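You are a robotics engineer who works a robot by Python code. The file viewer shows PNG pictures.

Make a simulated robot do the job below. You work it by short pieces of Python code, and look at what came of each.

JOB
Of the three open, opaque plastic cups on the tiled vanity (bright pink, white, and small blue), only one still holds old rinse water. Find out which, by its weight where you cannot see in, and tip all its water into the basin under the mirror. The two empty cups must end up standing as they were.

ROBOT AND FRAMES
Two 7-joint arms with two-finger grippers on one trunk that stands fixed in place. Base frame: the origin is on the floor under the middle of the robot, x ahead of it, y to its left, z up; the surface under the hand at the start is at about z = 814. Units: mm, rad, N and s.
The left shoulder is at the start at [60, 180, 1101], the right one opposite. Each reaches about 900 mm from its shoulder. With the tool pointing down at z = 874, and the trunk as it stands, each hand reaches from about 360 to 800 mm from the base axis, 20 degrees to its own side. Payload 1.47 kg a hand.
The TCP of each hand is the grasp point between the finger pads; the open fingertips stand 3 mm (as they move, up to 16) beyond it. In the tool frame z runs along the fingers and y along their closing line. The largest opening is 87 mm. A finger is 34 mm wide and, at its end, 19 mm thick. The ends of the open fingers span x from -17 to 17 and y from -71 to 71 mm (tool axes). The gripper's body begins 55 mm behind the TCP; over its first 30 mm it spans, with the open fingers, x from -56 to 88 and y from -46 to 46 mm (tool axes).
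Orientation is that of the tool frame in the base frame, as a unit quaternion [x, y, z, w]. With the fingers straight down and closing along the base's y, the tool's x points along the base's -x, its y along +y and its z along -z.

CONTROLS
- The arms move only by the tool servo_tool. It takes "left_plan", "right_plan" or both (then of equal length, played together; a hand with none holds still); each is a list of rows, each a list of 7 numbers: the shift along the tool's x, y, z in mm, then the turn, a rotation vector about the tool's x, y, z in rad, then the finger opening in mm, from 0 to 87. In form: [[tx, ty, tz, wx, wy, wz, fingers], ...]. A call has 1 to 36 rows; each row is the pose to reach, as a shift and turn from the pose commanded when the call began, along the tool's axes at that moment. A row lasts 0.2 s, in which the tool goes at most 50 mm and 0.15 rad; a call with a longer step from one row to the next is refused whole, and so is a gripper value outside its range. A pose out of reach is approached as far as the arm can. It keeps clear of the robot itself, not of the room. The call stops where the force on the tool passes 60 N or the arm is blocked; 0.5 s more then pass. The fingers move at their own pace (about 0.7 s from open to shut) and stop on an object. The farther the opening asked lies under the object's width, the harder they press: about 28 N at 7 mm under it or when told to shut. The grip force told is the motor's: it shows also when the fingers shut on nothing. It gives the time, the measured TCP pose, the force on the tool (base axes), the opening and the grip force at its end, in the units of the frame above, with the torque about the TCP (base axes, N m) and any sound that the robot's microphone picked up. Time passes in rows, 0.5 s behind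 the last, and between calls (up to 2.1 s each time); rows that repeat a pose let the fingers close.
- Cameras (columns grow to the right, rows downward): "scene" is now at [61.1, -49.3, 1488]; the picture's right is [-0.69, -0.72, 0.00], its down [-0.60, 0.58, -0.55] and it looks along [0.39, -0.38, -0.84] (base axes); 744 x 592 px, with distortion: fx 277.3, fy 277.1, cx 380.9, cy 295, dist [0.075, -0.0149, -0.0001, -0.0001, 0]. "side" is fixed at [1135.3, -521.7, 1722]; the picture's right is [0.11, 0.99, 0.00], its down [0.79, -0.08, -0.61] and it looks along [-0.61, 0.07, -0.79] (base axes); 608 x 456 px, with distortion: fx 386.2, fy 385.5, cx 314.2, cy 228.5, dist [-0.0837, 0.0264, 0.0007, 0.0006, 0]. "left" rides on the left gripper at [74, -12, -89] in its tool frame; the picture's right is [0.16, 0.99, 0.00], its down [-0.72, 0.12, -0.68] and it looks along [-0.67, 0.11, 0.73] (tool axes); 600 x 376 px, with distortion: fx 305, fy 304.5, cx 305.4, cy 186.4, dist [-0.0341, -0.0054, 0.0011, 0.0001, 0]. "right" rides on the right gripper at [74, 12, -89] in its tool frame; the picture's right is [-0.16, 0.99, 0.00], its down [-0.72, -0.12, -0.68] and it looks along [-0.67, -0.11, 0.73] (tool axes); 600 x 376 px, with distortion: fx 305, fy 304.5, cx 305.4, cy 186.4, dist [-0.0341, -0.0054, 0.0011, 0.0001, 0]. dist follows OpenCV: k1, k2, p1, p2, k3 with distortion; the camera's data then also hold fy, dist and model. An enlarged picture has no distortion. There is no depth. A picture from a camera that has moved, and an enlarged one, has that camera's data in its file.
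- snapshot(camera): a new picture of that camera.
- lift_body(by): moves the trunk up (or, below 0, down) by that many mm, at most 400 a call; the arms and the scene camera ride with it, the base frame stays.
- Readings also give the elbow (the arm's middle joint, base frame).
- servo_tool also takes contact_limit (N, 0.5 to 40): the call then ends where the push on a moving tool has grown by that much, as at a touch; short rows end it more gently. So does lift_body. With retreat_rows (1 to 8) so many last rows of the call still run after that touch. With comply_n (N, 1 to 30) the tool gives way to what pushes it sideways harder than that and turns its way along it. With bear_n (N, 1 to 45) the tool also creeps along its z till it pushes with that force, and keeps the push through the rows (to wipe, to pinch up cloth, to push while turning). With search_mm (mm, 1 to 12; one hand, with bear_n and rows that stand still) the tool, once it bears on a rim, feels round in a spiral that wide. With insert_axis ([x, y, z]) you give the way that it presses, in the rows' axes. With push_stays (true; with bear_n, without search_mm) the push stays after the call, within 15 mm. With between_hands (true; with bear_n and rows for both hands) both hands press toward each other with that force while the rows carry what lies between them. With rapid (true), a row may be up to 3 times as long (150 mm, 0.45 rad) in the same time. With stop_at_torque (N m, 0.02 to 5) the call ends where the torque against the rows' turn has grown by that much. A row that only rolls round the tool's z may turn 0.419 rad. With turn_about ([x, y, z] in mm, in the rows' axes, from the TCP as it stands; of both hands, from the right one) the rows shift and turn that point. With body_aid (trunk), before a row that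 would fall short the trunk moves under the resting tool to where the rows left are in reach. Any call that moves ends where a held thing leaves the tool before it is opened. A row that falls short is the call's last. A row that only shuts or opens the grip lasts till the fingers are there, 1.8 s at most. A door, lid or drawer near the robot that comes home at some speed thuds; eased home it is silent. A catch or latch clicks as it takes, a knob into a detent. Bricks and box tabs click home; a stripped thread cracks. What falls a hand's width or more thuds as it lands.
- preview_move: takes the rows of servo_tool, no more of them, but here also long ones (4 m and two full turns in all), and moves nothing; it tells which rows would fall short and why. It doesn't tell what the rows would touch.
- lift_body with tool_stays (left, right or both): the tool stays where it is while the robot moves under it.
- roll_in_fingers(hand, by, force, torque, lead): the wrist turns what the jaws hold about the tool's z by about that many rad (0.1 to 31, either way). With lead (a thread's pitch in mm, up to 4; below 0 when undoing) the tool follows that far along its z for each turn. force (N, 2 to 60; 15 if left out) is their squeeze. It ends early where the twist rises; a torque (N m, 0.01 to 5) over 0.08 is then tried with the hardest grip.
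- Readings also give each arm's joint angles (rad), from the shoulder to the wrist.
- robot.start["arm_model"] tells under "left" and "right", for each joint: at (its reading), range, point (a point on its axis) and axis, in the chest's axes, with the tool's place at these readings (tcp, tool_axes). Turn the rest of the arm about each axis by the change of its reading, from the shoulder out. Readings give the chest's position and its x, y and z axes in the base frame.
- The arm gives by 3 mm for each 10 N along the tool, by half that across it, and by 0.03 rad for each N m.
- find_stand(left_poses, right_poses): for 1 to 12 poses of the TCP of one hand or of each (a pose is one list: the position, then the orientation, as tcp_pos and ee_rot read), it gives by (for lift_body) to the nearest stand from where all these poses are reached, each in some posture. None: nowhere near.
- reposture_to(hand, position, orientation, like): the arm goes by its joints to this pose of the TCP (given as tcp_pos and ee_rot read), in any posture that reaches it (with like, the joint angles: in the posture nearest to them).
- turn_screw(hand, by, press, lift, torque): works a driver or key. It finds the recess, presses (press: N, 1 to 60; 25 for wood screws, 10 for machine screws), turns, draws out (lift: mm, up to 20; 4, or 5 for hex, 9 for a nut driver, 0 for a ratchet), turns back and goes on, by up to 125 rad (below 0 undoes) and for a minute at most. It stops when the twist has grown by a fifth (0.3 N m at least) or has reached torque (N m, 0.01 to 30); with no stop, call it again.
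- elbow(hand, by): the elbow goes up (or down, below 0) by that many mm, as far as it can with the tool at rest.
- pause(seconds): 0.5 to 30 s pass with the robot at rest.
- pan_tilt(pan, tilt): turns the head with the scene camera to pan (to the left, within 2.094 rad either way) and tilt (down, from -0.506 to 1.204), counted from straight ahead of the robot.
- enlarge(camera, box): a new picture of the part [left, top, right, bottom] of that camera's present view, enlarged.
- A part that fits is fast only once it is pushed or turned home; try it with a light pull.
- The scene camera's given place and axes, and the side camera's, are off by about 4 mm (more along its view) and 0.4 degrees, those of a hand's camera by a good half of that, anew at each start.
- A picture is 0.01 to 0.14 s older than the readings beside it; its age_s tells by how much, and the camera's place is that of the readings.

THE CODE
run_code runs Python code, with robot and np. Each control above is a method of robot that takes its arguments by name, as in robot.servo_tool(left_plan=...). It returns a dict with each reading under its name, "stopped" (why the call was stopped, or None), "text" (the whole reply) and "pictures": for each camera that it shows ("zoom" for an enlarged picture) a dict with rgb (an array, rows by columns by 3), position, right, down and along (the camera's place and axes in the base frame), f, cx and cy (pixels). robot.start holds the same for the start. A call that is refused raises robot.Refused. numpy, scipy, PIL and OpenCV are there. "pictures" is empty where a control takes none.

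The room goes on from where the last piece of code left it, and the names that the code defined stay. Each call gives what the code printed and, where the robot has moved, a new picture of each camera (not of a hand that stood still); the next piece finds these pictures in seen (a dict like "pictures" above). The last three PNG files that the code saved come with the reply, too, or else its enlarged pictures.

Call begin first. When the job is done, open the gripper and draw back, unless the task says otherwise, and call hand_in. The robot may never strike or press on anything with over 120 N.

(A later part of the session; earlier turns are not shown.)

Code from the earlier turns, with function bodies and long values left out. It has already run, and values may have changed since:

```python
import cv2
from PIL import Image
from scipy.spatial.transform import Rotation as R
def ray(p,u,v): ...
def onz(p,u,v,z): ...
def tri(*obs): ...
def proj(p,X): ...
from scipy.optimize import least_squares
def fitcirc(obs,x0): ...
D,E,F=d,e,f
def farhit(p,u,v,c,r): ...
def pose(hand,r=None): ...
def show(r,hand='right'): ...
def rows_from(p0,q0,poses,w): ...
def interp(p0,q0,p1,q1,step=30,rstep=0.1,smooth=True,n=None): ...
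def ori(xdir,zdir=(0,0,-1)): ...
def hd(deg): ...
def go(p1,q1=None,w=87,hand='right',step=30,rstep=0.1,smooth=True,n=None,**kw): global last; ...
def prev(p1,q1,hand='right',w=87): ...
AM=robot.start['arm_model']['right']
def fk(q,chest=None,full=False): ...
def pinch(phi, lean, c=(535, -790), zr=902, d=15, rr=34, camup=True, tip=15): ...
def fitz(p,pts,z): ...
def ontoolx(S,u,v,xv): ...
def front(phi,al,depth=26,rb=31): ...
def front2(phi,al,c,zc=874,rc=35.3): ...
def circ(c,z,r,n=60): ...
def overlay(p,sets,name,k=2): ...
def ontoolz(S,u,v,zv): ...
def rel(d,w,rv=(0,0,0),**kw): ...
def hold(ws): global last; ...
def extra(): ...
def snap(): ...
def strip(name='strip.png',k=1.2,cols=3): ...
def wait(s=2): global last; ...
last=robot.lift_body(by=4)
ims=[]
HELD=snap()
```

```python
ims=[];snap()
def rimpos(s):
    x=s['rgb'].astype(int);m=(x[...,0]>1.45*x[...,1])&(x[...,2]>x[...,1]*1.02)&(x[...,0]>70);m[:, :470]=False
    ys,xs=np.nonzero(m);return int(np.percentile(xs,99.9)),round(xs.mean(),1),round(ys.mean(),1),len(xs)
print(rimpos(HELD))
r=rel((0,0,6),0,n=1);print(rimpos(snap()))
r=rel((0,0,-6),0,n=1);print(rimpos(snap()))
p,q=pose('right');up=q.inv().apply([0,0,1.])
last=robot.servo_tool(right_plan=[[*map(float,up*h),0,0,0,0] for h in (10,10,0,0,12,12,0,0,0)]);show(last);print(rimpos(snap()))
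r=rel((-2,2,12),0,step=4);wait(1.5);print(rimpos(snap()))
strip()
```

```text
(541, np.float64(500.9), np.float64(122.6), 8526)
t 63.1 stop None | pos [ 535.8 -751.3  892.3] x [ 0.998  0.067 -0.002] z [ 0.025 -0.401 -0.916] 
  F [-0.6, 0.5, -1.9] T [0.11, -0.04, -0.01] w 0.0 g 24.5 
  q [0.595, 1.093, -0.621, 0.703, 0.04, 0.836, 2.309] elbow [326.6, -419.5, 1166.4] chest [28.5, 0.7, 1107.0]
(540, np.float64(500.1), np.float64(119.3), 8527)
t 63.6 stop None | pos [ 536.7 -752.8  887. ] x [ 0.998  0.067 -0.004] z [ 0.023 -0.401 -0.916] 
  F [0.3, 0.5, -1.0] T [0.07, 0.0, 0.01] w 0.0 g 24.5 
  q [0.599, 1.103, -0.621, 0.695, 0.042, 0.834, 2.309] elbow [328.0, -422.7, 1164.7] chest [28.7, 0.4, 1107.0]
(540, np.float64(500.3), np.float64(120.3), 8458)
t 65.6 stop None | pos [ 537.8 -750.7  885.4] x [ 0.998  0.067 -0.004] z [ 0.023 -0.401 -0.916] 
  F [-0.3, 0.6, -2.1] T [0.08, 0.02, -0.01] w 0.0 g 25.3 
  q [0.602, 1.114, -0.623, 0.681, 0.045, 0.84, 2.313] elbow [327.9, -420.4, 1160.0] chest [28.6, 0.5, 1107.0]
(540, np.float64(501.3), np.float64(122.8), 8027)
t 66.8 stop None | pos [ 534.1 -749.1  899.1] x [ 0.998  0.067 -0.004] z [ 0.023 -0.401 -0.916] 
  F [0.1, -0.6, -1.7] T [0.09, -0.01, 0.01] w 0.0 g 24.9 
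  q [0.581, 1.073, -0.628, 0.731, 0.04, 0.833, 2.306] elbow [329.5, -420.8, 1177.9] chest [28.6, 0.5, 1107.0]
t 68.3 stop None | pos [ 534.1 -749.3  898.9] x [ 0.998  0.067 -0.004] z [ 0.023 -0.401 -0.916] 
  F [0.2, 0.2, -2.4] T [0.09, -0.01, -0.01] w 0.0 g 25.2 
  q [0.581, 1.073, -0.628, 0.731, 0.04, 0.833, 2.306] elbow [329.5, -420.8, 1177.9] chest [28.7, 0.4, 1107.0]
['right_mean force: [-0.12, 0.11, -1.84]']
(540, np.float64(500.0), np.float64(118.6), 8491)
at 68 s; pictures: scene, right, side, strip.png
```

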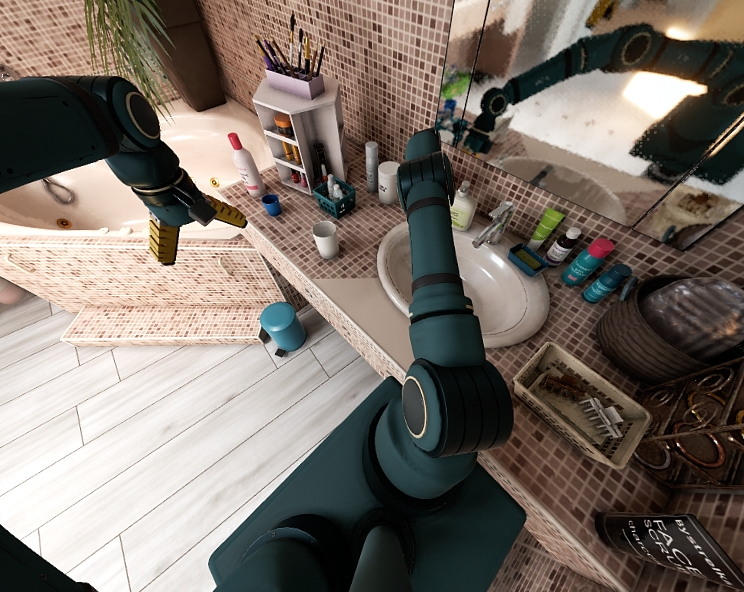

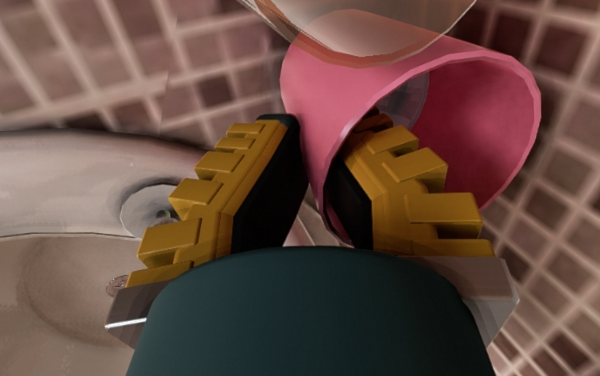

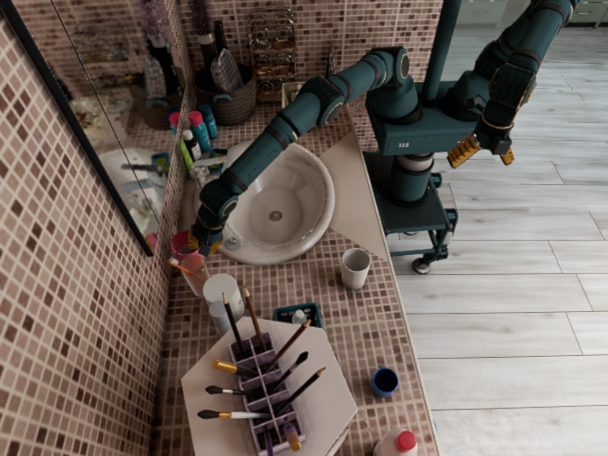

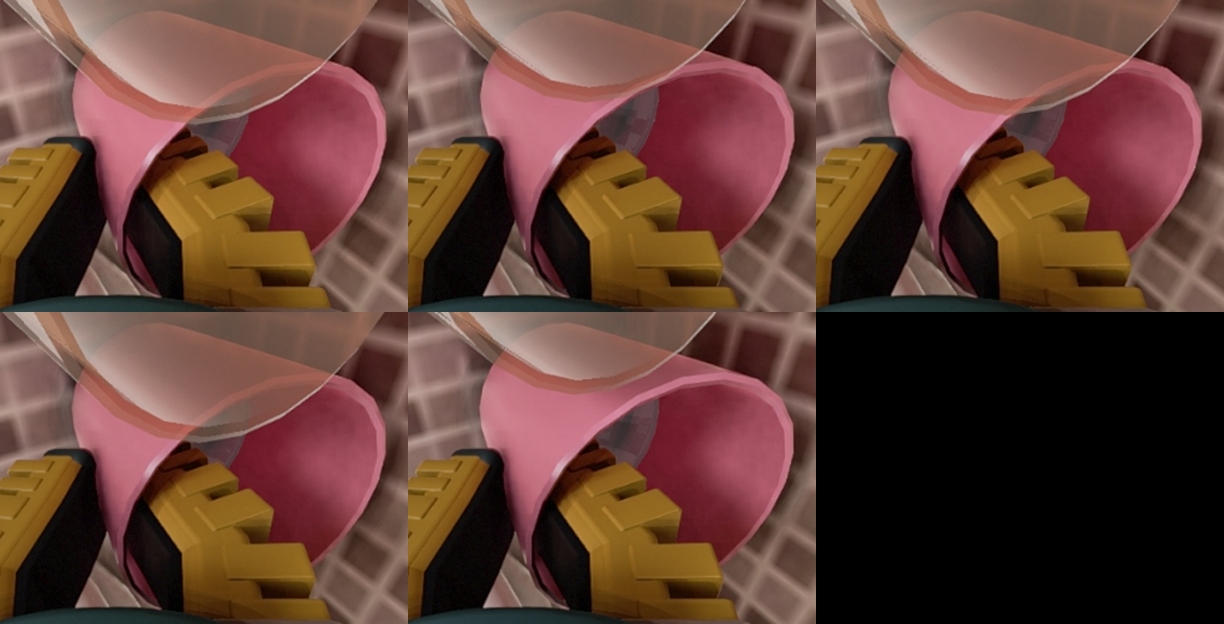

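```python
K1=robot.enlarge(camera='right',box=[240,0,580,260])['pictures']['zoom']
KP=pose('right')
Image.fromarray(np.clip((K1['rgb']/255.)**0.75*255,0,255).astype('uint8')).resize((1200,752),Image.BICUBIC).save('k1.png');print(K1['rgb'].shape)
K2=robot.enlarge(camera='side',box=[150,200,250,285])['pictures']['zoom']
Image.fromarray(K2['rgb']).save('k2.png')
```

```text
(377, 600, 3)
at 68 s; pictures: k1.png, k2.png
```

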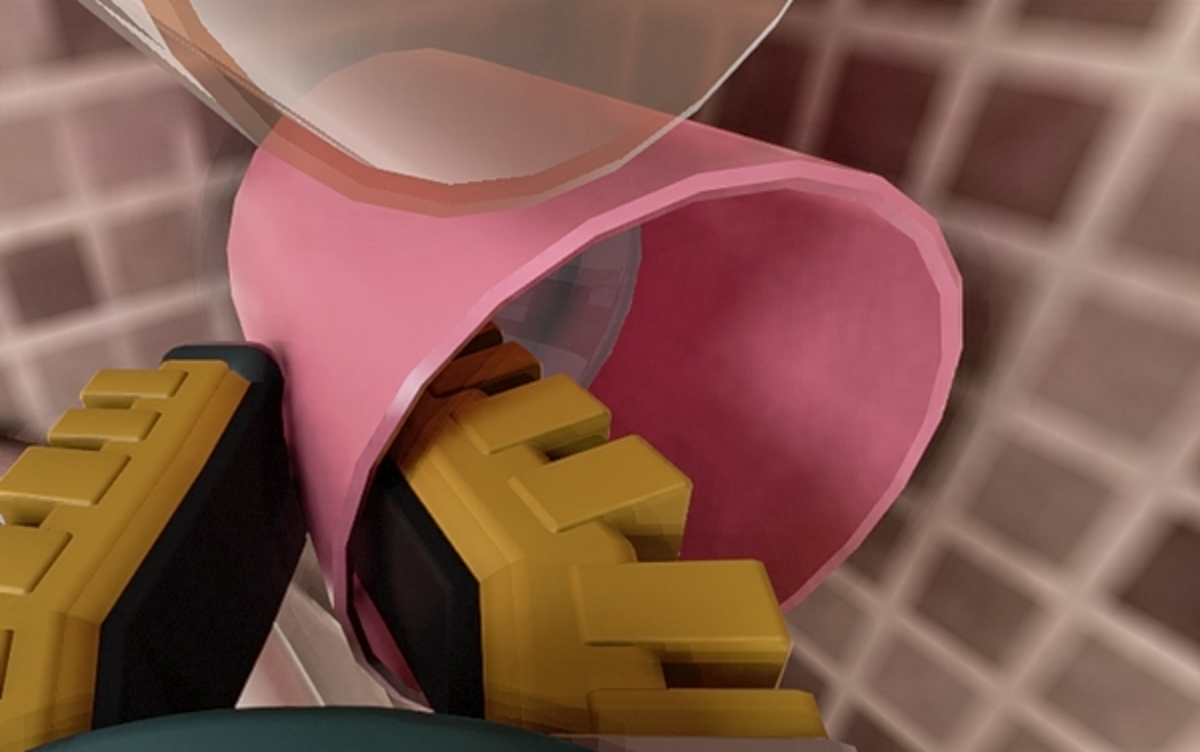

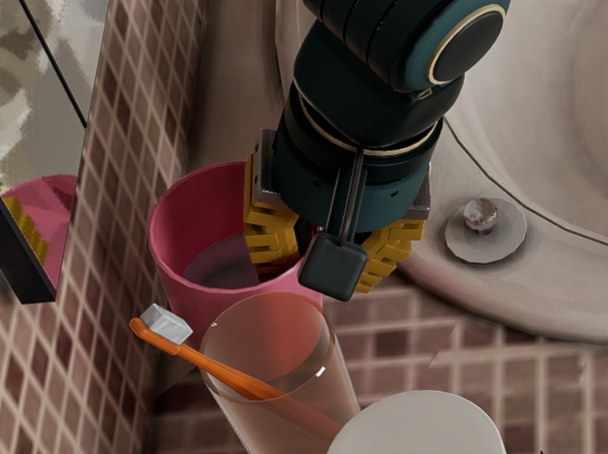

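```python
rimK=np.array([(800,160),(880,175),(935,215),(962,280),(961,360),(940,425),(905,485),(860,548),(790,610),(695,175),(585,218),(488,290),(410,372),(358,462),(333,545),(333,612),(358,665),(395,695)])/2-0.25
def fit3d(p,pts,x0,r=40):
    def res(x):
        a=np.array([x[3],x[4],1.]);a/=np.linalg.norm(a);out=[]
        for u,v in pts:
            o,d=ray(p,u,v);t=((x[:3]-o)@a)/(d@a);out.append(np.linalg.norm(o+t*d-x[:3])-r)
        return out
    s=least_squares(res,x0);a=np.array([s.x[3],s.x[4],1.]);return s.x[:3],a/np.linalg.norm(a),np.abs(s.fun).max()
c,a,e=fit3d(K1,rimK,[537,-787,926,0,0.14]);print(c,a*100,e,np.degrees(np.arccos(a[2])))
p,q=KP
cT=q.inv().apply(c-p);aT=q.inv().apply(a);print(cT,aT*100)
def cupring(c,a,h,r,n=48):
    e1=np.cross(a,[0.3,0.9,0.1]);e1/=np.linalg.norm(e1);e2=np.cross(a,e1);t=np.linspace(0,2*np.pi,n)[:,None]
    return c-a*h+r*(e1*np.cos(t)+e2*np.sin(t))
overlay(K1,[(cupring(c,a,0,40),(0,255,0)),(cupring(c,a,88,34),(0,255,255))],'ov.png')
```

```text
[ 538.4 -785.1  927.2] [-0.7 16.  98.7] 0.5132382916690617 9.229430898182185
[  1.8  44.3 -11.5] [  0.   24.9 -96.8]
at 68 s; pictures: ov.png
```

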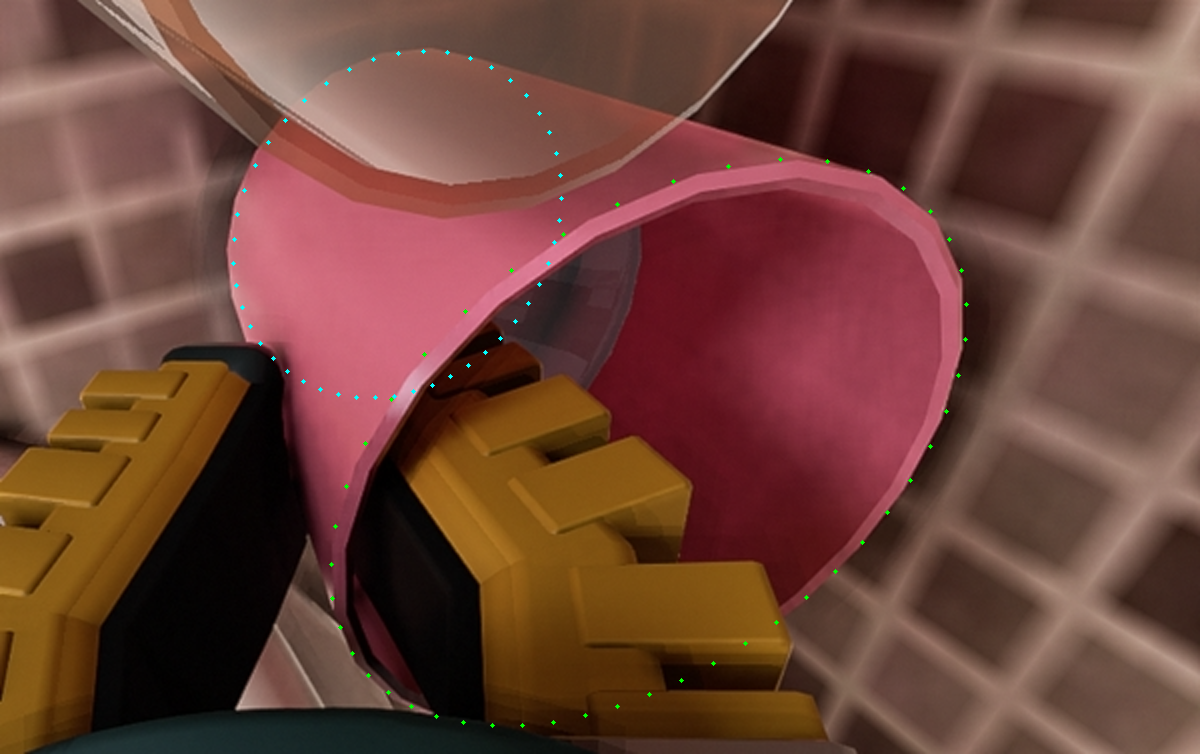

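```python
nT=np.array([0,-1.,0]);nT-=aT*(nT@aT);nT/=np.linalg.norm(nT);tT=np.cross(nT,aT)
if tT[0]<0:tT=-tT
def lipT(g):  # lip direction in tool frame; g=0 opposite the pinch, g>0 toward camera side
    g=np.radians(g);return -nT*np.cos(g)+tT*np.sin(g)
def pourpose(L,psi,th,g):
    l=lipT(g);h=hd(psi);t=np.radians(th);Zw=np.array([0,0,1.])
    aW=Zw*np.cos(t)+h*np.sin(t);lW=h*np.cos(t)-Zw*np.sin(t)
    Q=R.from_matrix(np.stack([aW,lW,np.cross(aW,lW)],1)@np.stack([aT,l,np.cross(aT,l)],1).T)
    return np.array(L,float)-Q.apply(cT+40*l),Q
RNG=np.array(AM['range'])
def ik(P,Q,q0,chest=None,wm=0.0):
    def res(q):
        p,r=fk(q,chest);m=(q-RNG.mean(1))/(RNG[:,1]-RNG[:,0])*2
        return np.r_[(p-P),200*(r.inv()*Q).as_rotvec(),0.3*(q-q0),wm*m**3]
    s=least_squares(res,np.clip(q0,RNG[:,0]+.02,RNG[:,1]-.02),bounds=(RNG[:,0],RNG[:,1]),max_nfev=40)
    return s.x,np.linalg.norm(s.fun[:6])
print('floor',[onz(F,u,v,705) for u,v in [(280,280),(420,280),(350,208),(350,352)]])
print('back wall',[onz(robot.start['pictures']['side'],u,v,814) for u,v in [(250,103),(340,88)]])
np.set_printoptions(precision=2,suppress=True)
qn=np.array(last['right_joint angles'])
for L in [(350,-550,900),(400,-570,900)]:
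  for psi in [70,90,110,130,150,170,190]:
    for g in [45]:
        q0=np.array([0.4,0.4,0,1.6,0,1.0,-0.5])
        for th in [0,40,80,115]:
            P,Q=pourpose(L,psi,th,g);q0,e=ik(P,Q,q0,wm=1.0)
        pts=fk(q0,full=True)[2]
        print(L,psi,g,round(e,1),q0,'elb',pts[3].round(),'wr',pts[5].round())
```

```text
floor [array([ 267.8, -651.8,  705. ]), array([ 287.5, -469.5,  705. ]), array([ 147.4, -554.6,  705. ]), array([ 393.9, -566.1,  705. ])]
back wall [array([-228.7, -635.5,  814. ]), array([-296.1, -258.5,  814. ])]
(350, -550, 900) 70 45 0.0 [-0.25  1.33 -1.05  2.18  1.55 -1.17 -0.66] elb [ 413. -149. 1192.] wr [ 359. -348.  924.]
(350, -550, 900) 90 45 0.0 [-0.18  1.35 -1.06  2.34  1.11 -1.35 -0.23] elb [ 418. -172. 1176.] wr [ 289. -358.  924.]
(350, -550, 900) 110 45 0.1 [ 0.16  1.11 -0.9   2.4   0.6  -1.9  -0.21] elb [ 386. -307. 1211.] wr [ 227. -390.  924.]
(350, -550, 900) 130 45 0.0 [ 1.71  0.82  0.57  2.34 -0.81 -1.71 -1.41] elb [  38. -527. 1219.] wr [ 180. -442.  924.]
(350, -550, 900) 150 45 0.0 [ 1.74  0.76  0.49  2.2  -1.17 -1.52 -1.11] elb [  29. -519. 1239.] wr [ 153. -507.  924.]
(350, -550, 900) 170 45 1.0 [ 2.25  2.06  1.86  1.98 -0.65  0.53 -2.33] elb [-119. -383.  861.] wr [ 151. -578.  925.]
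(350, -550, 900) 190 45 0.0 [ 2.17  1.72  1.67  1.73 -0.08  0.86 -2.69] elb [-113. -462.  951.] wr [ 171. -643.  924.]
(400, -570, 900) 70 45 0.1 [-0.39  1.86 -1.47  2.02 -1.07  0.58  2.12] elb [ 395.  -51. 1040.] wr [ 409. -368.  924.]
(400, -570, 900) 90 45 0.0 [-0.18  1.33 -1.08  2.19  1.13 -1.27 -0.38] elb [ 417. -174. 1183.] wr [ 339. -378.  924.]
(400, -570, 900) 110 45 0.0 [ 0.11  1.09 -0.91  2.26  0.59 -1.75 -0.31] elb [ 387. -293. 1222.] wr [ 277. -410.  924.]
(400, -570, 900) 130 45 0.0 [ 1.56  0.81  0.53  2.23 -0.68 -1.67 -1.36] elb [  82. -526. 1222.] wr [ 230. -462.  924.]
(400, -570, 900) 150 45 0.0 [ 1.62  0.78  0.49  2.09 -1.07 -1.47 -1.08] elb [  62. -523. 1232.] wr [ 203. -527.  924.]
(400, -570, 900) 170 45 0.0 [ 2.13  1.93  1.8   1.87 -0.41  0.43 -2.54] elb [ -92. -430.  887.] wr [ 200. -597.  924.]
(400, -570, 900) 190 45 0.0 [ 2.02  1.69  1.68  1.6  -0.06  0.85 -2.7 ] elb [ -66. -487.  953.] wr [ 221. -663.  924.]
at 68 s; pictures: none, as the robot has not moved
```

```python
def uprightpose(C,psi,g):  # rim centre at C
    return pourpose(np.array(C,float)+40*hd(psi),psi,0,g)
def lipz(th): return float(np.interp(th,[0,45,90,120],[945,865,850,905]))
def plan(L,psi,g):
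    psi0=-86+g;ps=[uprightpose((531,-770,1030),psi0,g),uprightpose((520,-640,1030),psi0,g)]
    C=np.array([L[0],L[1],0])-40*hd(psi)
    for s in np.linspace(0.2,1,5):
        ps.append(uprightpose((520+(C[0]-520)*s,-640+(C[1]+640)*s,1030-60*s),psi0+(psi-psi0)*s,g))
    for th in range(0,121,10): ps.append(pourpose((L[0],L[1],lipz(th)),psi,th,g))
    return ps
p,q=pose('right')
for L,psi,g in [((360,-545),70,45),((360,-545),50,45),((360,-545),30,45),((360,-545),90,45),((360,-545),70,60),((360,-545),50,60),((360,-545),50,20),((360,-545),70,-45)]:
    t=robot.preview_move(right_plan=rows_from(p,q,plan(L,psi,g),0))['text'];print(L,psi,g,t)
```

```text
(360, -545) 70 45 every row is in reach
(360, -545) 50 45 every row is in reach
(360, -545) 30 45 every row is in reach
(360, -545) 90 45 every row is in reach
(360, -545) 70 60 every row is in reach
(360, -545) 50 60 every row is in reach
(360, -545) 50 20 every row is in reach
(360, -545) 70 -45 right hand would fall short: row 7, 8, 9, 10, 11, 12, 13, 14, 15, 16, 17, 18, 19, 20 (row 7: joint 7 at its end (1 is at the shoulder); short by 3.0 mm and 1.134 rad; another posture of the arm reaches the last pose; with body_aid the robot looks for a place from which the rows are in reach)
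at 68 s; pictures: scene, side
```

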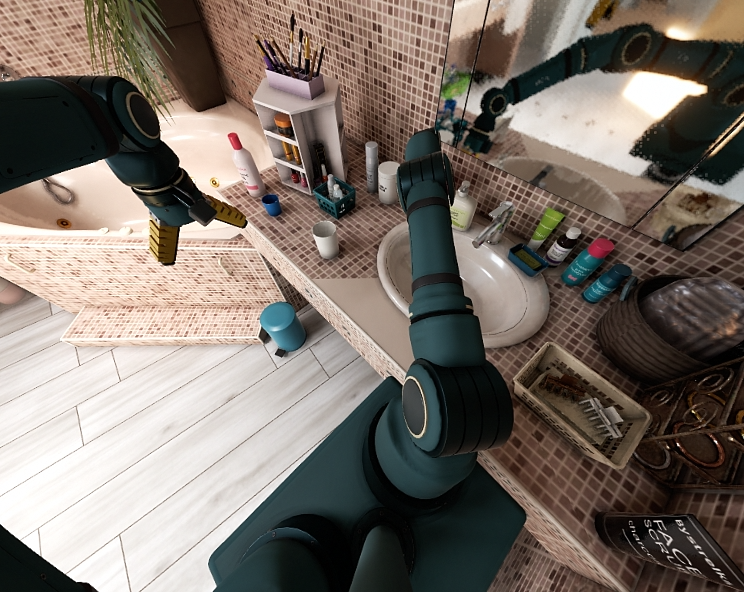

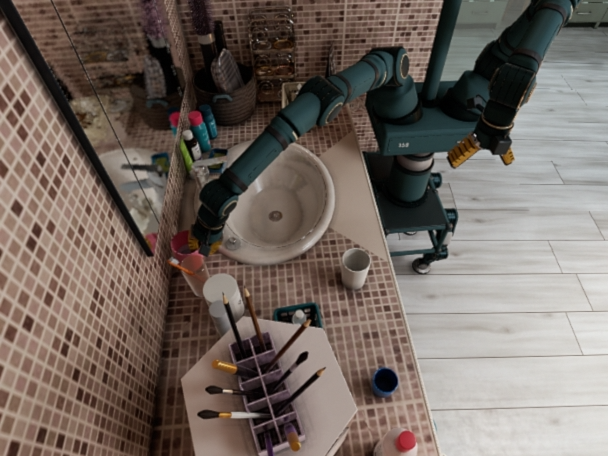

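```python
np.set_printoptions(precision=1,suppress=True)
ims=[]
def cupnow():
    p,q=pose('right');c=p+q.apply(cT);a=q.apply(aT);print('  cup rim',c,'tilt',round(np.degrees(np.arccos(a[2])),1),'bottom',c-88*a)
r=rel((-10,6,58),0,step=8);cupnow();print(rimpos(snap()))
s1=robot.enlarge(camera='side',box=[150,190,280,300])['pictures']['zoom']
```

```text
t 70.9 stop None | pos [ 525.5 -742.2  955.8] x [ 0.998  0.067 -0.004] z [ 0.023 -0.401 -0.916] 
  F [-0.8, -0.1, -3.1] T [0.08, 0.02, -0.01] w 0.0 g 24.8 
  q [0.522, 0.948, -0.649, 0.836, 0.024, 0.859, 2.283] elbow [321.0, -410.0, 1222.9] chest [28.7, 0.5, 1107.0]
  cup rim [ 529.8 -778.   984.1] tilt 9.2 bottom [ 530.4 -792.1  897.3]
(593, np.float64(501.2), np.float64(116.7), 8104)
at 71 s; pictures: scene, right, side, 135_zoom.png
```

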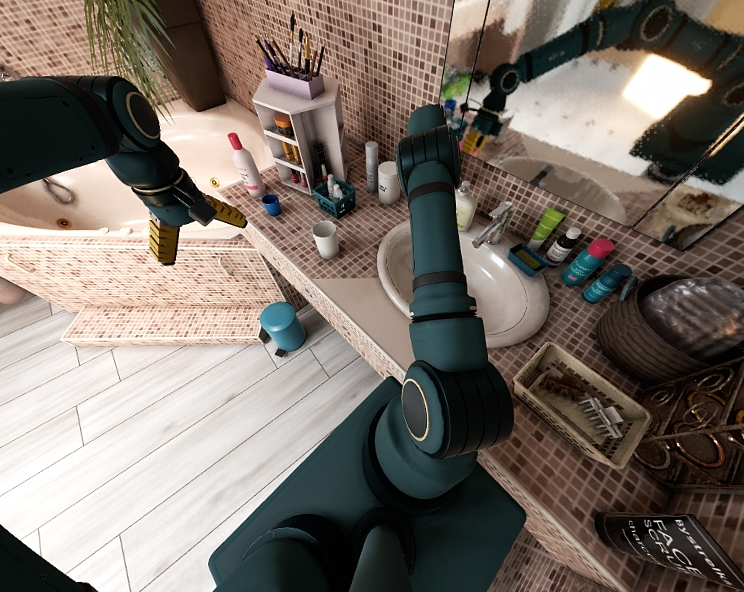

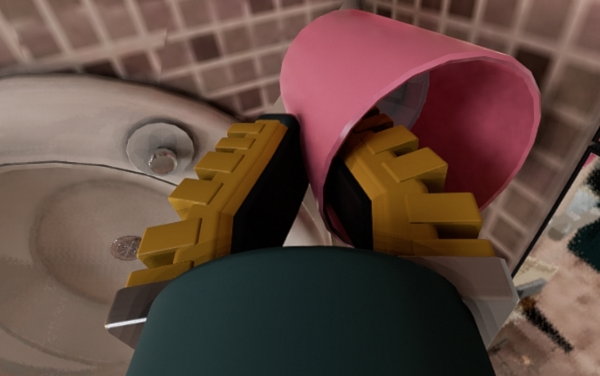

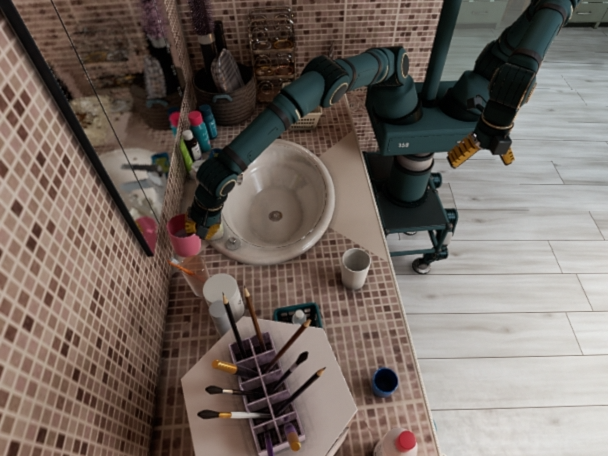

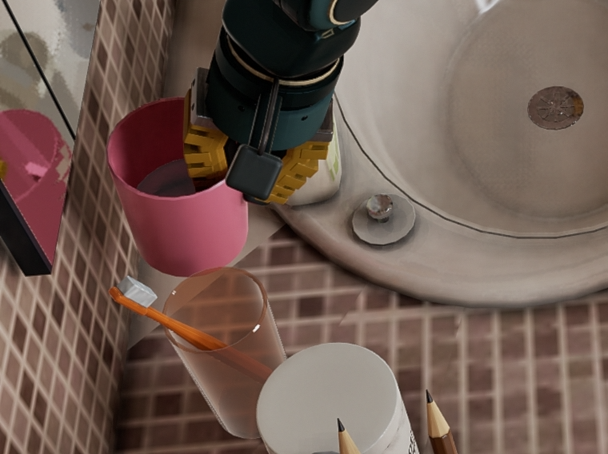

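```python
r=rel((0,170,5),0,step=20);cupnow()
P,Q=uprightpose((400,-540,975),-41,45)
r=go(P,Q,w=0,step=20,rstep=0.05);cupnow()
wait(1.5)
```

```text
t 74.0 stop None | pos [ 524.4 -573.4  962.8] x [ 0.998  0.067 -0.004] z [ 0.023 -0.401 -0.916] 
  F [-0.2, -0.2, -2.5] T [0.08, 0.04, 0.0] w 0.0 g 25.3 
  q [0.017, 0.752, -0.852, 1.525, -0.115, 0.574, 2.578] elbow [325.4, -297.5, 1331.4] chest [30.3, 0.0, 1108.0]
  cup rim [ 528.7 -609.2  991.1] tilt 9.2 bottom [ 529.3 -623.3  904.3]
t 76.6 stop None | pos [ 395.5 -500.5  951.7] x [0.997 0.075 0.001] z [ 0.019 -0.251 -0.968] 
  F [0.8, -0.2, -1.7] T [0.04, -0.01, 0.02] w 0.0 g 25.1 
  q [-0.136, 0.485, -0.951, 2.044, -0.155, 0.387, 2.522] elbow [253.1, -290.8, 1400.3] chest [30.3, 0.1, 1108.0]
  cup rim [ 400.3 -540.3  974. ] tilt 0.2 bottom [ 400.4 -540.5  886. ]
t 78.1 stop None | pos [ 395.5 -500.8  952. ] x [0.997 0.075 0.001] z [ 0.019 -0.251 -0.968] 
  F [-0.1, 0.4, -1.5] T [0.05, 0.02, -0.01] w 0.0 g 25.0 
  q [-0.133, 0.483, -0.949, 2.04, -0.154, 0.391, 2.52] elbow [252.5, -293.8, 1400.2] chest [30.3, 0.0, 1108.0]
['right_mean force: [0.18, 0.16, -2.11]']
at 78 s; pictures: scene, right, side
```

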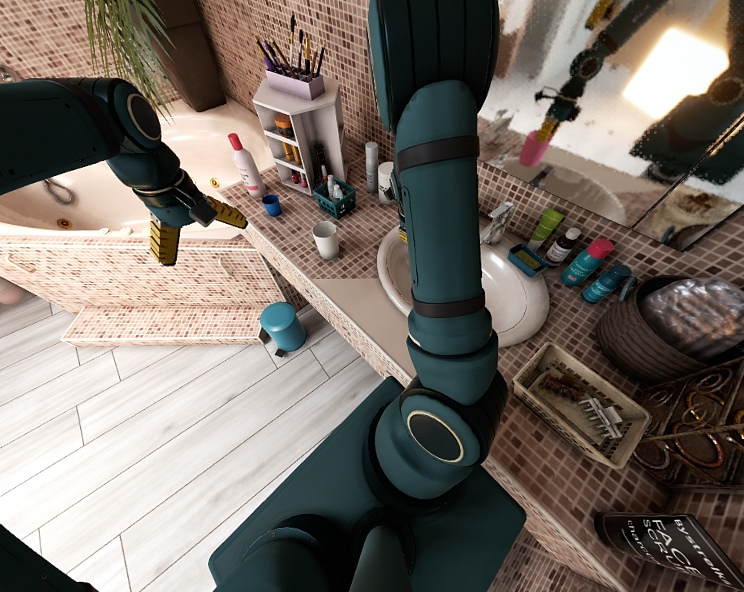

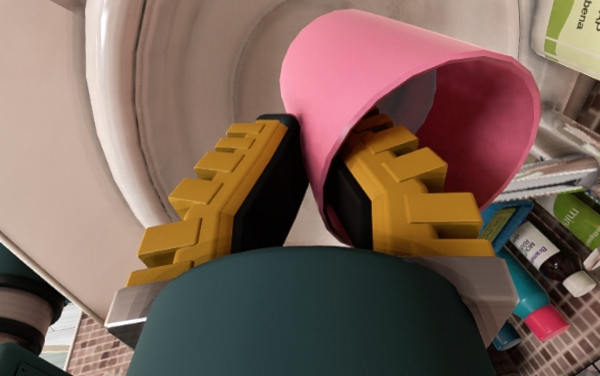

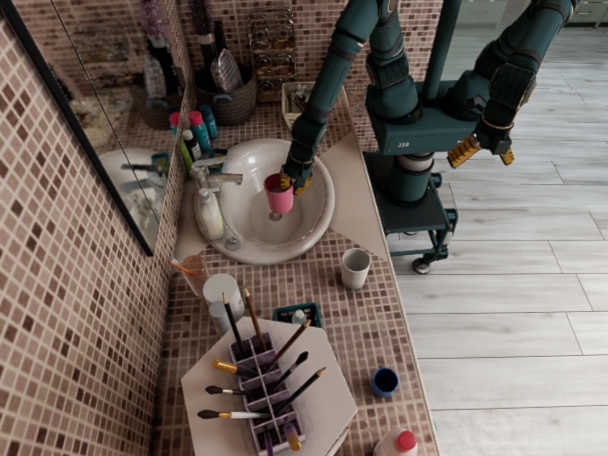

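```python
pl,ql=pose('left')
p0=pl;ps=interp(pl,ql,pl+[-40,230,0],ql,step=30)
last=robot.servo_tool(left_plan=rows_from(pl,ql,ps,87));show(last,'left');show(last)
np.set_printoptions(precision=2,suppress=True)
for L,psi,g in [((322,-522),40,45),((345,-520),60,45),((322,-522),40,60),((365,-555),90,45)]:
    q0=np.array(last['right_joint angles']);print(L,psi,g)
    C=np.array([*L,0])-40*hd(psi)
    for s in np.linspace(0.2,1,5):
        P,Q=uprightpose((400+(C[0]-400)*s,-540+(C[1]+540)*s,960),-86+g+(psi+86-g)*s,g);q0,e=ik(P,Q,q0,wm=0.3)
    for th in range(0,121,5):
        P,Q=pourpose((*L,lipz(th)),psi,th,g);q0,e=ik(P,Q,q0,wm=0.3)
        if th%20==0:
            pts=fk(q0,full=True)[2];print('  ',th,round(e,1),q0,'elb',pts[3].round(),'wr',pts[5].round(),'cam',(P+Q.apply([88,12,-89])).round())
np.set_printoptions(precision=1,suppress=True)
```

```text
t 80.8 stop None | pos [ 489.5  150.6 1137.3] x [-1.  0. -0.] z [ 0.    -0.002 -1.   ] 
  F [-0.1, -0.2, -0.3] T [0.01, 0.01, 0.0] w 87.1 g 0.1 
  q [-0.347, 0.276, -0.134, 1.843, -0.339, 1.126, 0.377] elbow [190.7, 259.5, 1441.0] chest [30.4, 0.0, 1108.0]
t 80.8 stop None | pos [ 395.6 -500.8  952. ] x [0.997 0.075 0.001] z [ 0.019 -0.251 -0.968] 
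  F [-0.5, 1.1, -2.4] T [0.1, 0.01, 0.04] w 0.0 g 24.7 
  q [-0.133, 0.483, -0.949, 2.04, -0.154, 0.391, 2.52] elbow [252.5, -293.8, 1400.2] chest [30.4, 0.0, 1108.0]
(322, -522) 40 45
   0 0.0 [ 1.14  0.21 -0.03  2.19  0.32  0.32  0.16] elb [ 107. -397. 1399.] wr [ 204. -542. 1109.] cam [ 248. -457. 1012.]
   20 0.0 [ 0.24  0.36 -0.89  2.24 -0.21  0.16  0.81] elb [ 199. -354. 1398.] wr [ 251. -502. 1099.] cam [ 267. -442.  977.]
   40 0.0 [-0.13  0.79 -1.24  2.25 -0.16  0.12  1.  ] elb [ 329. -265. 1342.] wr [ 303. -458. 1066.] cam [ 284. -428.  935.]
   60 0.0 [-0.29  1.19 -1.36  2.2  -0.11  0.25  1.15] elb [ 397. -164. 1251.] wr [ 352. -417. 1032.] cam [ 299. -415.  906.]
   80 0.0 [-0.37  1.49 -1.38  2.12 -0.22  0.48  1.36] elb [ 413.  -97. 1162.] wr [ 393. -383.  984.] cam [ 308. -407.  880.]
   100 0.0 [-0.38  1.57 -1.3   2.02 -0.53  0.81  1.64] elb [ 412.  -82. 1134.] wr [ 420. -360.  942.] cam [ 312. -404.  871.]
   120 0.0 [-0.34  1.55 -1.2   1.96 -0.8   1.18  1.79] elb [ 416.  -96. 1134.] wr [ 431. -351.  913.] cam [ 310. -406.  884.]
(345, -520) 60 45
   0 0.0 [ 1.16  0.3   0.04  2.01  0.19  0.48 -0.01] elb [ 119. -417. 1380.] wr [ 240. -579. 1109.] cam [ 254. -485. 1012.]
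   20 0.0 [ 0.49  0.34 -0.59  2.13 -0.29  0.19  0.53] elb [ 184. -377. 1390.] wr [ 272. -525. 1099.] cam [ 266. -464.  977.]
   40 0.0 [-0.09  0.75 -1.2   2.22 -0.23 -0.04  0.74] elb [ 320. -279. 1346.] wr [ 305. -467. 1066.] cam [ 277. -444.  935.]
   60 0.0 [-0.31  1.21 -1.39  2.25 -0.03 -0.07  0.86] elb [ 399. -156. 1245.] wr [ 337. -411. 1032.] cam [ 286. -428.  906.]
   80 0.0 [-0.44  1.67 -1.46  2.23  0.08  0.08  1.01] elb [ 404.  -54. 1111.] wr [ 364. -365.  984.] cam [ 293. -417.  880.]
   100 0.0 [-0.51  1.92 -1.47  2.17 -0.32  0.34  1.5 ] elb [ 375.   -9. 1033.] wr [ 382. -334.  942.] cam [ 295. -412.  871.]
   120 0.0 [-0.47  1.72 -1.26  2.12 -1.    0.88  2.07] elb [ 396.  -35. 1092.] wr [ 389. -322.  913.] cam [ 294. -415.  884.]
(322, -522) 40 60
   0 0.0 [ 1.05  0.19 -0.1   2.25  0.28  0.22  0.48] elb [ 110. -388. 1405.] wr [ 208. -519. 1109.] cam [ 273. -449. 1012.]
   20 0.0 [ 0.07  0.43 -1.05  2.29 -0.02  0.07  0.94] elb [ 228. -332. 1396.] wr [ 255. -480. 1093.] cam [ 290. -435.  969.]
   40 0.0 [-0.19  0.89 -1.28  2.29  0.09  0.05  1.08] elb [ 351. -238. 1323.] wr [ 304. -439. 1055.] cam [ 305. -423.  919.]
   60 0.0 [-0.33  1.32 -1.39  2.23  0.15  0.2   1.22] elb [ 408. -132. 1213.] wr [ 350. -400. 1016.] cam [ 314. -415.  885.]
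   80 0.0 [-0.4   1.64 -1.41  2.14 -0.03  0.44  1.5 ] elb [ 409.  -68. 1116.] wr [ 386. -370.  966.] cam [ 318. -412.  856.]
   100 0.0 [-0.4   1.68 -1.32  2.05 -0.48  0.76  1.89] elb [ 407.  -61. 1098.] wr [ 409. -351.  924.] cam [ 315. -414.  848.]
   120 0.0 [-0.35  1.62 -1.2   1.99 -0.81  1.15  2.08] elb [ 414.  -84. 1111.] wr [ 415. -345.  897.] cam [ 307. -421.  863.]
(365, -555) 90 45
   0 0.0 [ 1.17  0.49  0.13  1.62  0.01  0.8  -0.32] elb [ 144. -458. 1330.] wr [ 304. -658. 1109.] cam [ 268. -570. 1012.]
   20 0.0 [ 0.94  0.41 -0.1   1.85 -0.19  0.35 -0.13] elb [ 164. -427. 1356.] wr [ 304. -596. 1099.] cam [ 268. -546.  977.]
   40 0.0 [ 0.29  0.55 -0.82  2.05 -0.2  -0.13  0.04] elb [ 256. -363. 1357.] wr [ 304. -529. 1066.] cam [ 268. -523.  935.]
   60 0.0 [-0.02  0.83 -1.13  2.21  0.14 -0.53 -0.03] elb [ 341. -287. 1317.] wr [ 304. -465. 1032.] cam [ 268. -504.  906.]
   80 0.0 [-0.13  1.11 -1.16  2.29  0.53 -0.84 -0.08] elb [ 395. -223. 1249.] wr [ 304. -411.  984.] cam [ 268. -492.  880.]
   100 0.0 [-0.17  1.3  -1.11  2.3   0.91 -1.1  -0.18] elb [ 416. -181. 1195.] wr [ 304. -375.  942.] cam [ 268. -486.  871.]
   120 0.0 [-0.2   1.44 -1.09  2.28  1.21 -1.33 -0.26] elb [ 423. -152. 1150.] wr [ 304. -361.  913.] cam [ 268. -490.  884.]
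at 81 s; pictures: scene, left, side
```

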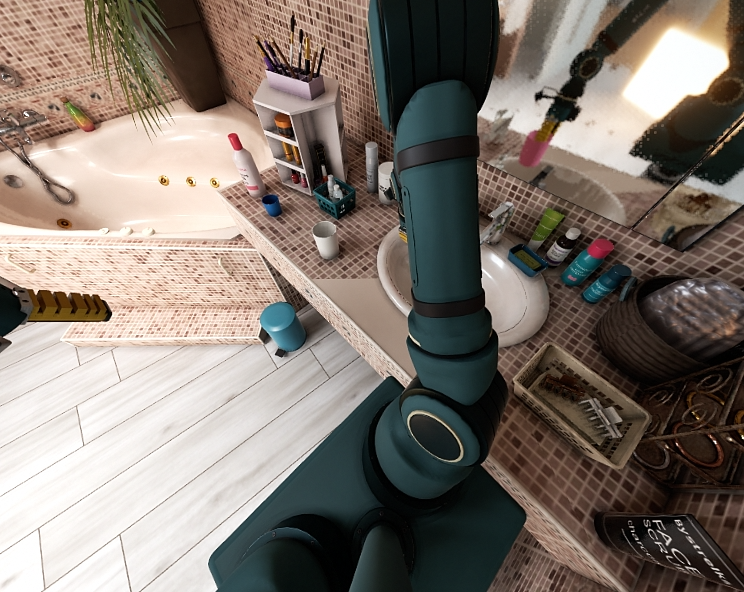

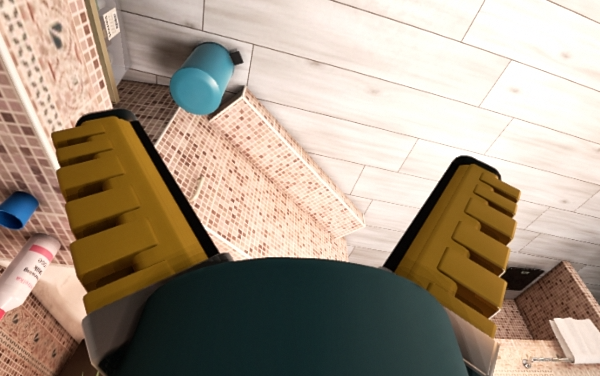

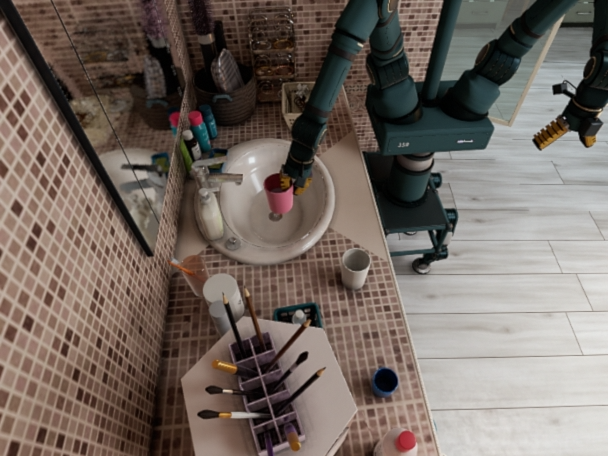

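```python
L=(325,-528);PSI=30;GG=40
def lipz(th): return float(np.interp(th,[0,45,80,95,120],[955,875,850,862,912]))
for th in (0,35,60,80,90,100,110,120):
    P,Q=pourpose((*L,lipz(th)),PSI,th,GG);print(th,'cam',(P+Q.apply([88,12,-89])).round(),'wrist',(P+Q.apply([0,0,-192])).round(),'bottom',(P+Q.apply(cT-88*aT)).round())
def run_poses(ps,w=0,**kw):
    global last
    p0,q0=pose('right')
    while ps:
        ch,ps=ps[:36],ps[36:]
        last=robot.servo_tool(right_plan=rows_from(p0,q0,ch,w),**kw)
        if last['stopped']: break
        p0,q0=ch[-1]
    show(last);extra();cupnow();return last
def sm(n): s=np.arange(1,n+1)/n;return s*s*(3-2*s)
C0=np.array([400.3,-540.3,974]);C1=np.array([*L,lipz(0)])-40*hd(PSI);psi0=-86+GG
ps=[uprightpose(C0+(C1-C0)*s,psi0+(PSI-psi0)*s,GG) for s in sm(26)]
r=run_poses(ps)
def tilt(t0,t1,n,hold_rows=0,**kw):
    ps=[pourpose((*L,lipz(t)),PSI,t,GG) for t in t0+(t1-t0)*sm(n)]
    return run_poses(ps+[ps[-1]]*hold_rows,**kw)
if not last['stopped']: r=tilt(0,35,18,3)
```

```text
0 cam [ 255. -454. 1022.] wrist [ 203. -535. 1119.] bottom [ 290. -548.  867.]
35 cam [ 292. -433.  961.] wrist [ 302. -478. 1089.] bottom [ 253. -570.  844.]
60 cam [ 316. -419.  918.] wrist [ 373. -436. 1040.] bottom [ 242. -576.  855.]
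80 cam [ 329. -412.  885.] wrist [ 421. -409.  985.] bottom [ 244. -575.  874.]
90 cam [ 334. -409.  881.] wrist [ 439. -398.  967.] bottom [ 249. -572.  898.]
100 cam [ 336. -408.  883.] wrist [ 453. -390.  950.] bottom [ 256. -568.  927.]
110 cam [ 337. -407.  891.] wrist [ 463. -385.  938.] bottom [ 265. -563.  960.]
120 cam [ 336. -408.  899.] wrist [ 467. -382.  924.] bottom [ 276. -556.  991.]
t 86.3 stop None | pos [ 250.3 -541.4  929.9] x [0.179 0.984 0.001] z [ 0.24  -0.043 -0.97 ] 
  F [-0.3, 0.3, -2.0] T [-0.02, 0.06, 0.01] w 0.0 g 25.0 
  q [1.272, 0.185, 0.124, 2.211, 0.162, 0.295, 0.407] elbow [95.4, -389.8, 1405.8] chest [30.3, 0.0, 1108.0]
[]
  cup rim [ 290.2 -546.8  951.9] tilt 0.3 bottom [ 289.7 -546.6  863.9]
t 90.6 stop None | pos [ 249.4 -544.3  919.7] x [ 0.069  0.927 -0.368] z [-0.257 -0.34  -0.905] 
  F [0.2, -0.1, -1.9] T [0.07, 0.04, 0.0] w 0.0 g 24.7 
  q [0.367, 0.354, -0.579, 2.206, -1.108, 0.511, 1.822] elbow [198.9, -365.3, 1394.5] chest [29.7, -0.4, 1109.6]
['right_mean force: [0.25, 0.19, -2.05]']
  cup rim [ 295.2 -545.7  919.9] tilt 34.6 bottom [ 252.2 -571.2  847.5]
at 91 s; pictures: scene, right, side
```

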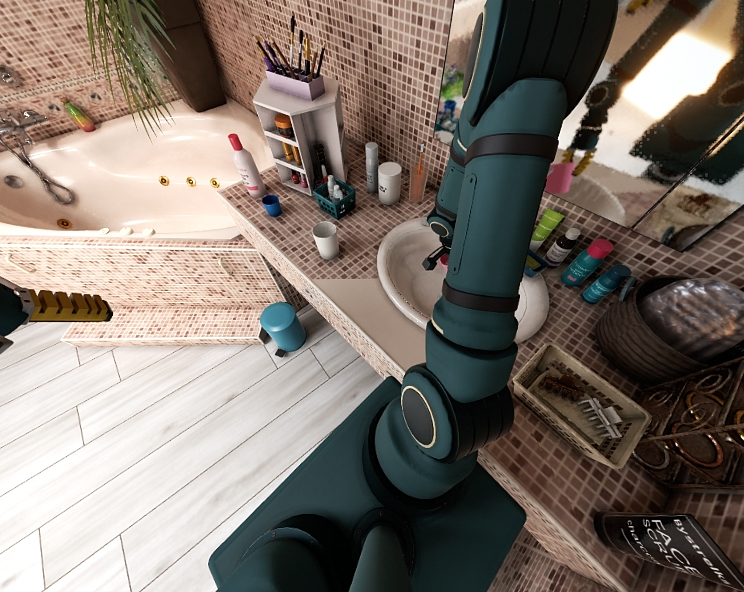

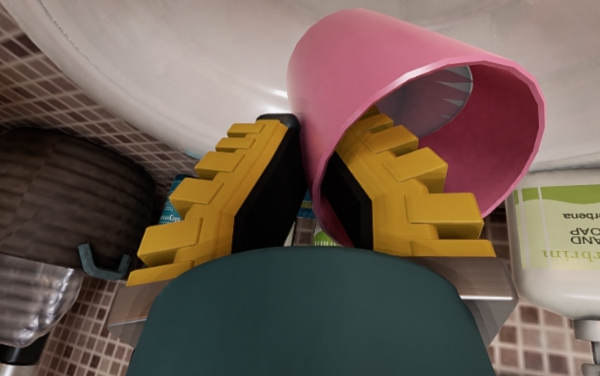

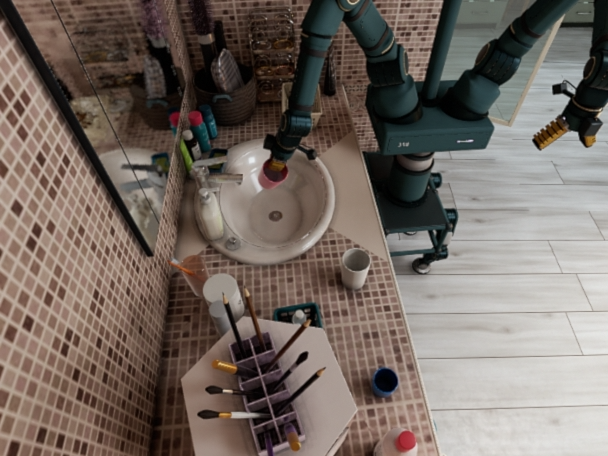

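```python
r=tilt(35,62,24,4)
print(last['text'].split('\n')[-6:])
s1=robot.enlarge(camera='side',box=[200,115,360,255])['pictures']['zoom']
```

```text
t 96.3 stop None | pos [ 267.6 -531.5  914.1] x [-0.12   0.813 -0.57 ] z [-0.587 -0.521 -0.619] 
  F [0.4, 0.3, -2.1] T [0.05, 0.04, 0.03] w 0.0 g 24.6 
  q [0.192, 0.628, -0.602, 2.098, -1.148, 0.925, 2.019] elbow [292.5, -336.7, 1344.3] chest [30.7, -0.8, 1108.2]
['right_mean force: [0.44, -0.14, -1.84]']
  cup rim [ 309.6 -535.6  896.3] tilt 62.3 bottom [ 242.  -574.3  855.3]
['right_elbow: [292.5, -336.7, 1344.3]', "right joints allow a turn about the tool's z of: [2.967, -5.061]", 'trunk travel left (down, up): [-108.0, 122.0]', 'chest position: [30.7, -0.8, 1108.2]', 'chest axes: [[1.0, 0.0, 0.0], [0.0, 1.0, 0.0001], [0.0, -0.0001, 1.0]]', 'head pan, tilt: [-0.768, 0.991]']
at 96 s; pictures: scene, right, side, 147_zoom.png
```

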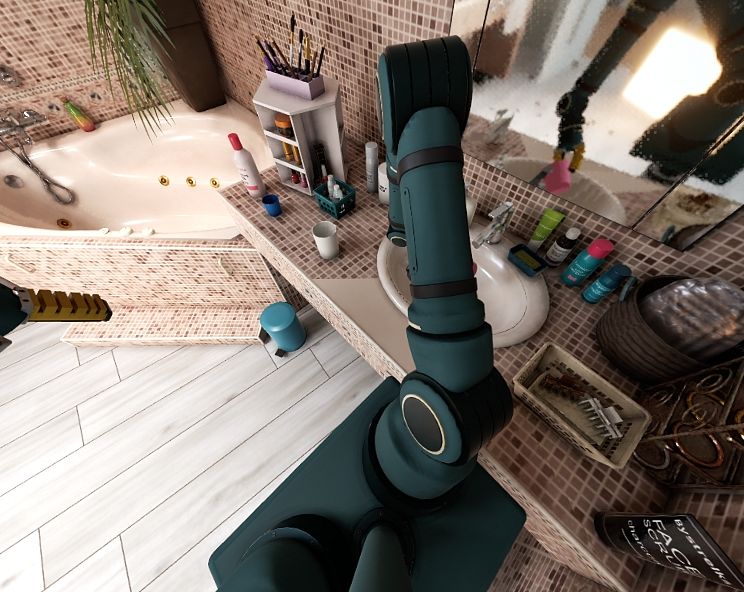

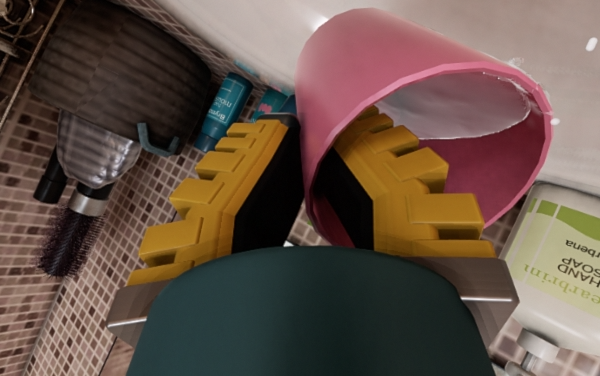

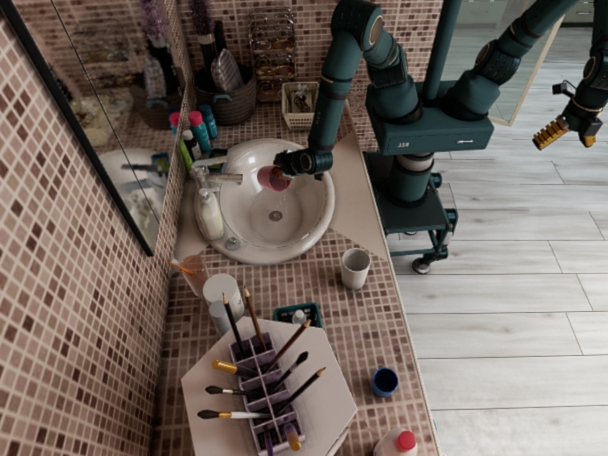

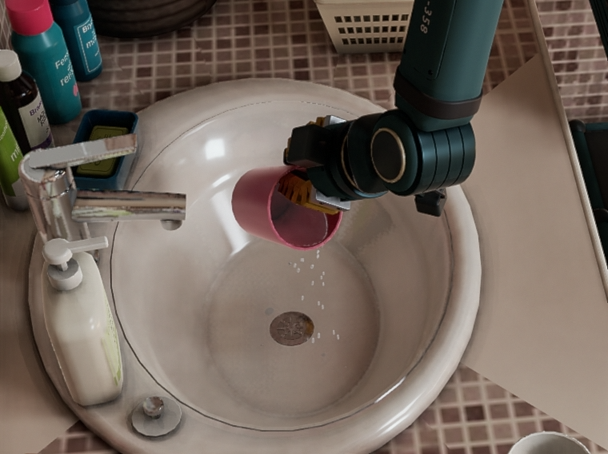

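```python
r=tilt(62,82,30,5)
s1=robot.enlarge(camera='side',box=[200,115,360,255])['pictures']['zoom']
```

```text
t 105.6 stop None | pos [ 285.3 -524.   919.9] x [-0.304  0.711 -0.634] z [-0.725 -0.605 -0.33 ] 
  F [0.0, 0.2, -1.4] T [0.04, 0.03, 0.02] w 0.0 g 24.3 
  q [0.124, 0.834, -0.621, 1.977, -1.087, 1.201, 2.007] elbow [342.4, -313.4, 1294.9] chest [30.7, -0.8, 1108.2]
['right_mean force: [0.14, -0.07, -1.02]']
  cup rim [ 320.5 -531.7  891.5] tilt 81.7 bottom [ 245.2 -575.3  878.8]
at 106 s; pictures: scene, right, side, 150_zoom.png
```

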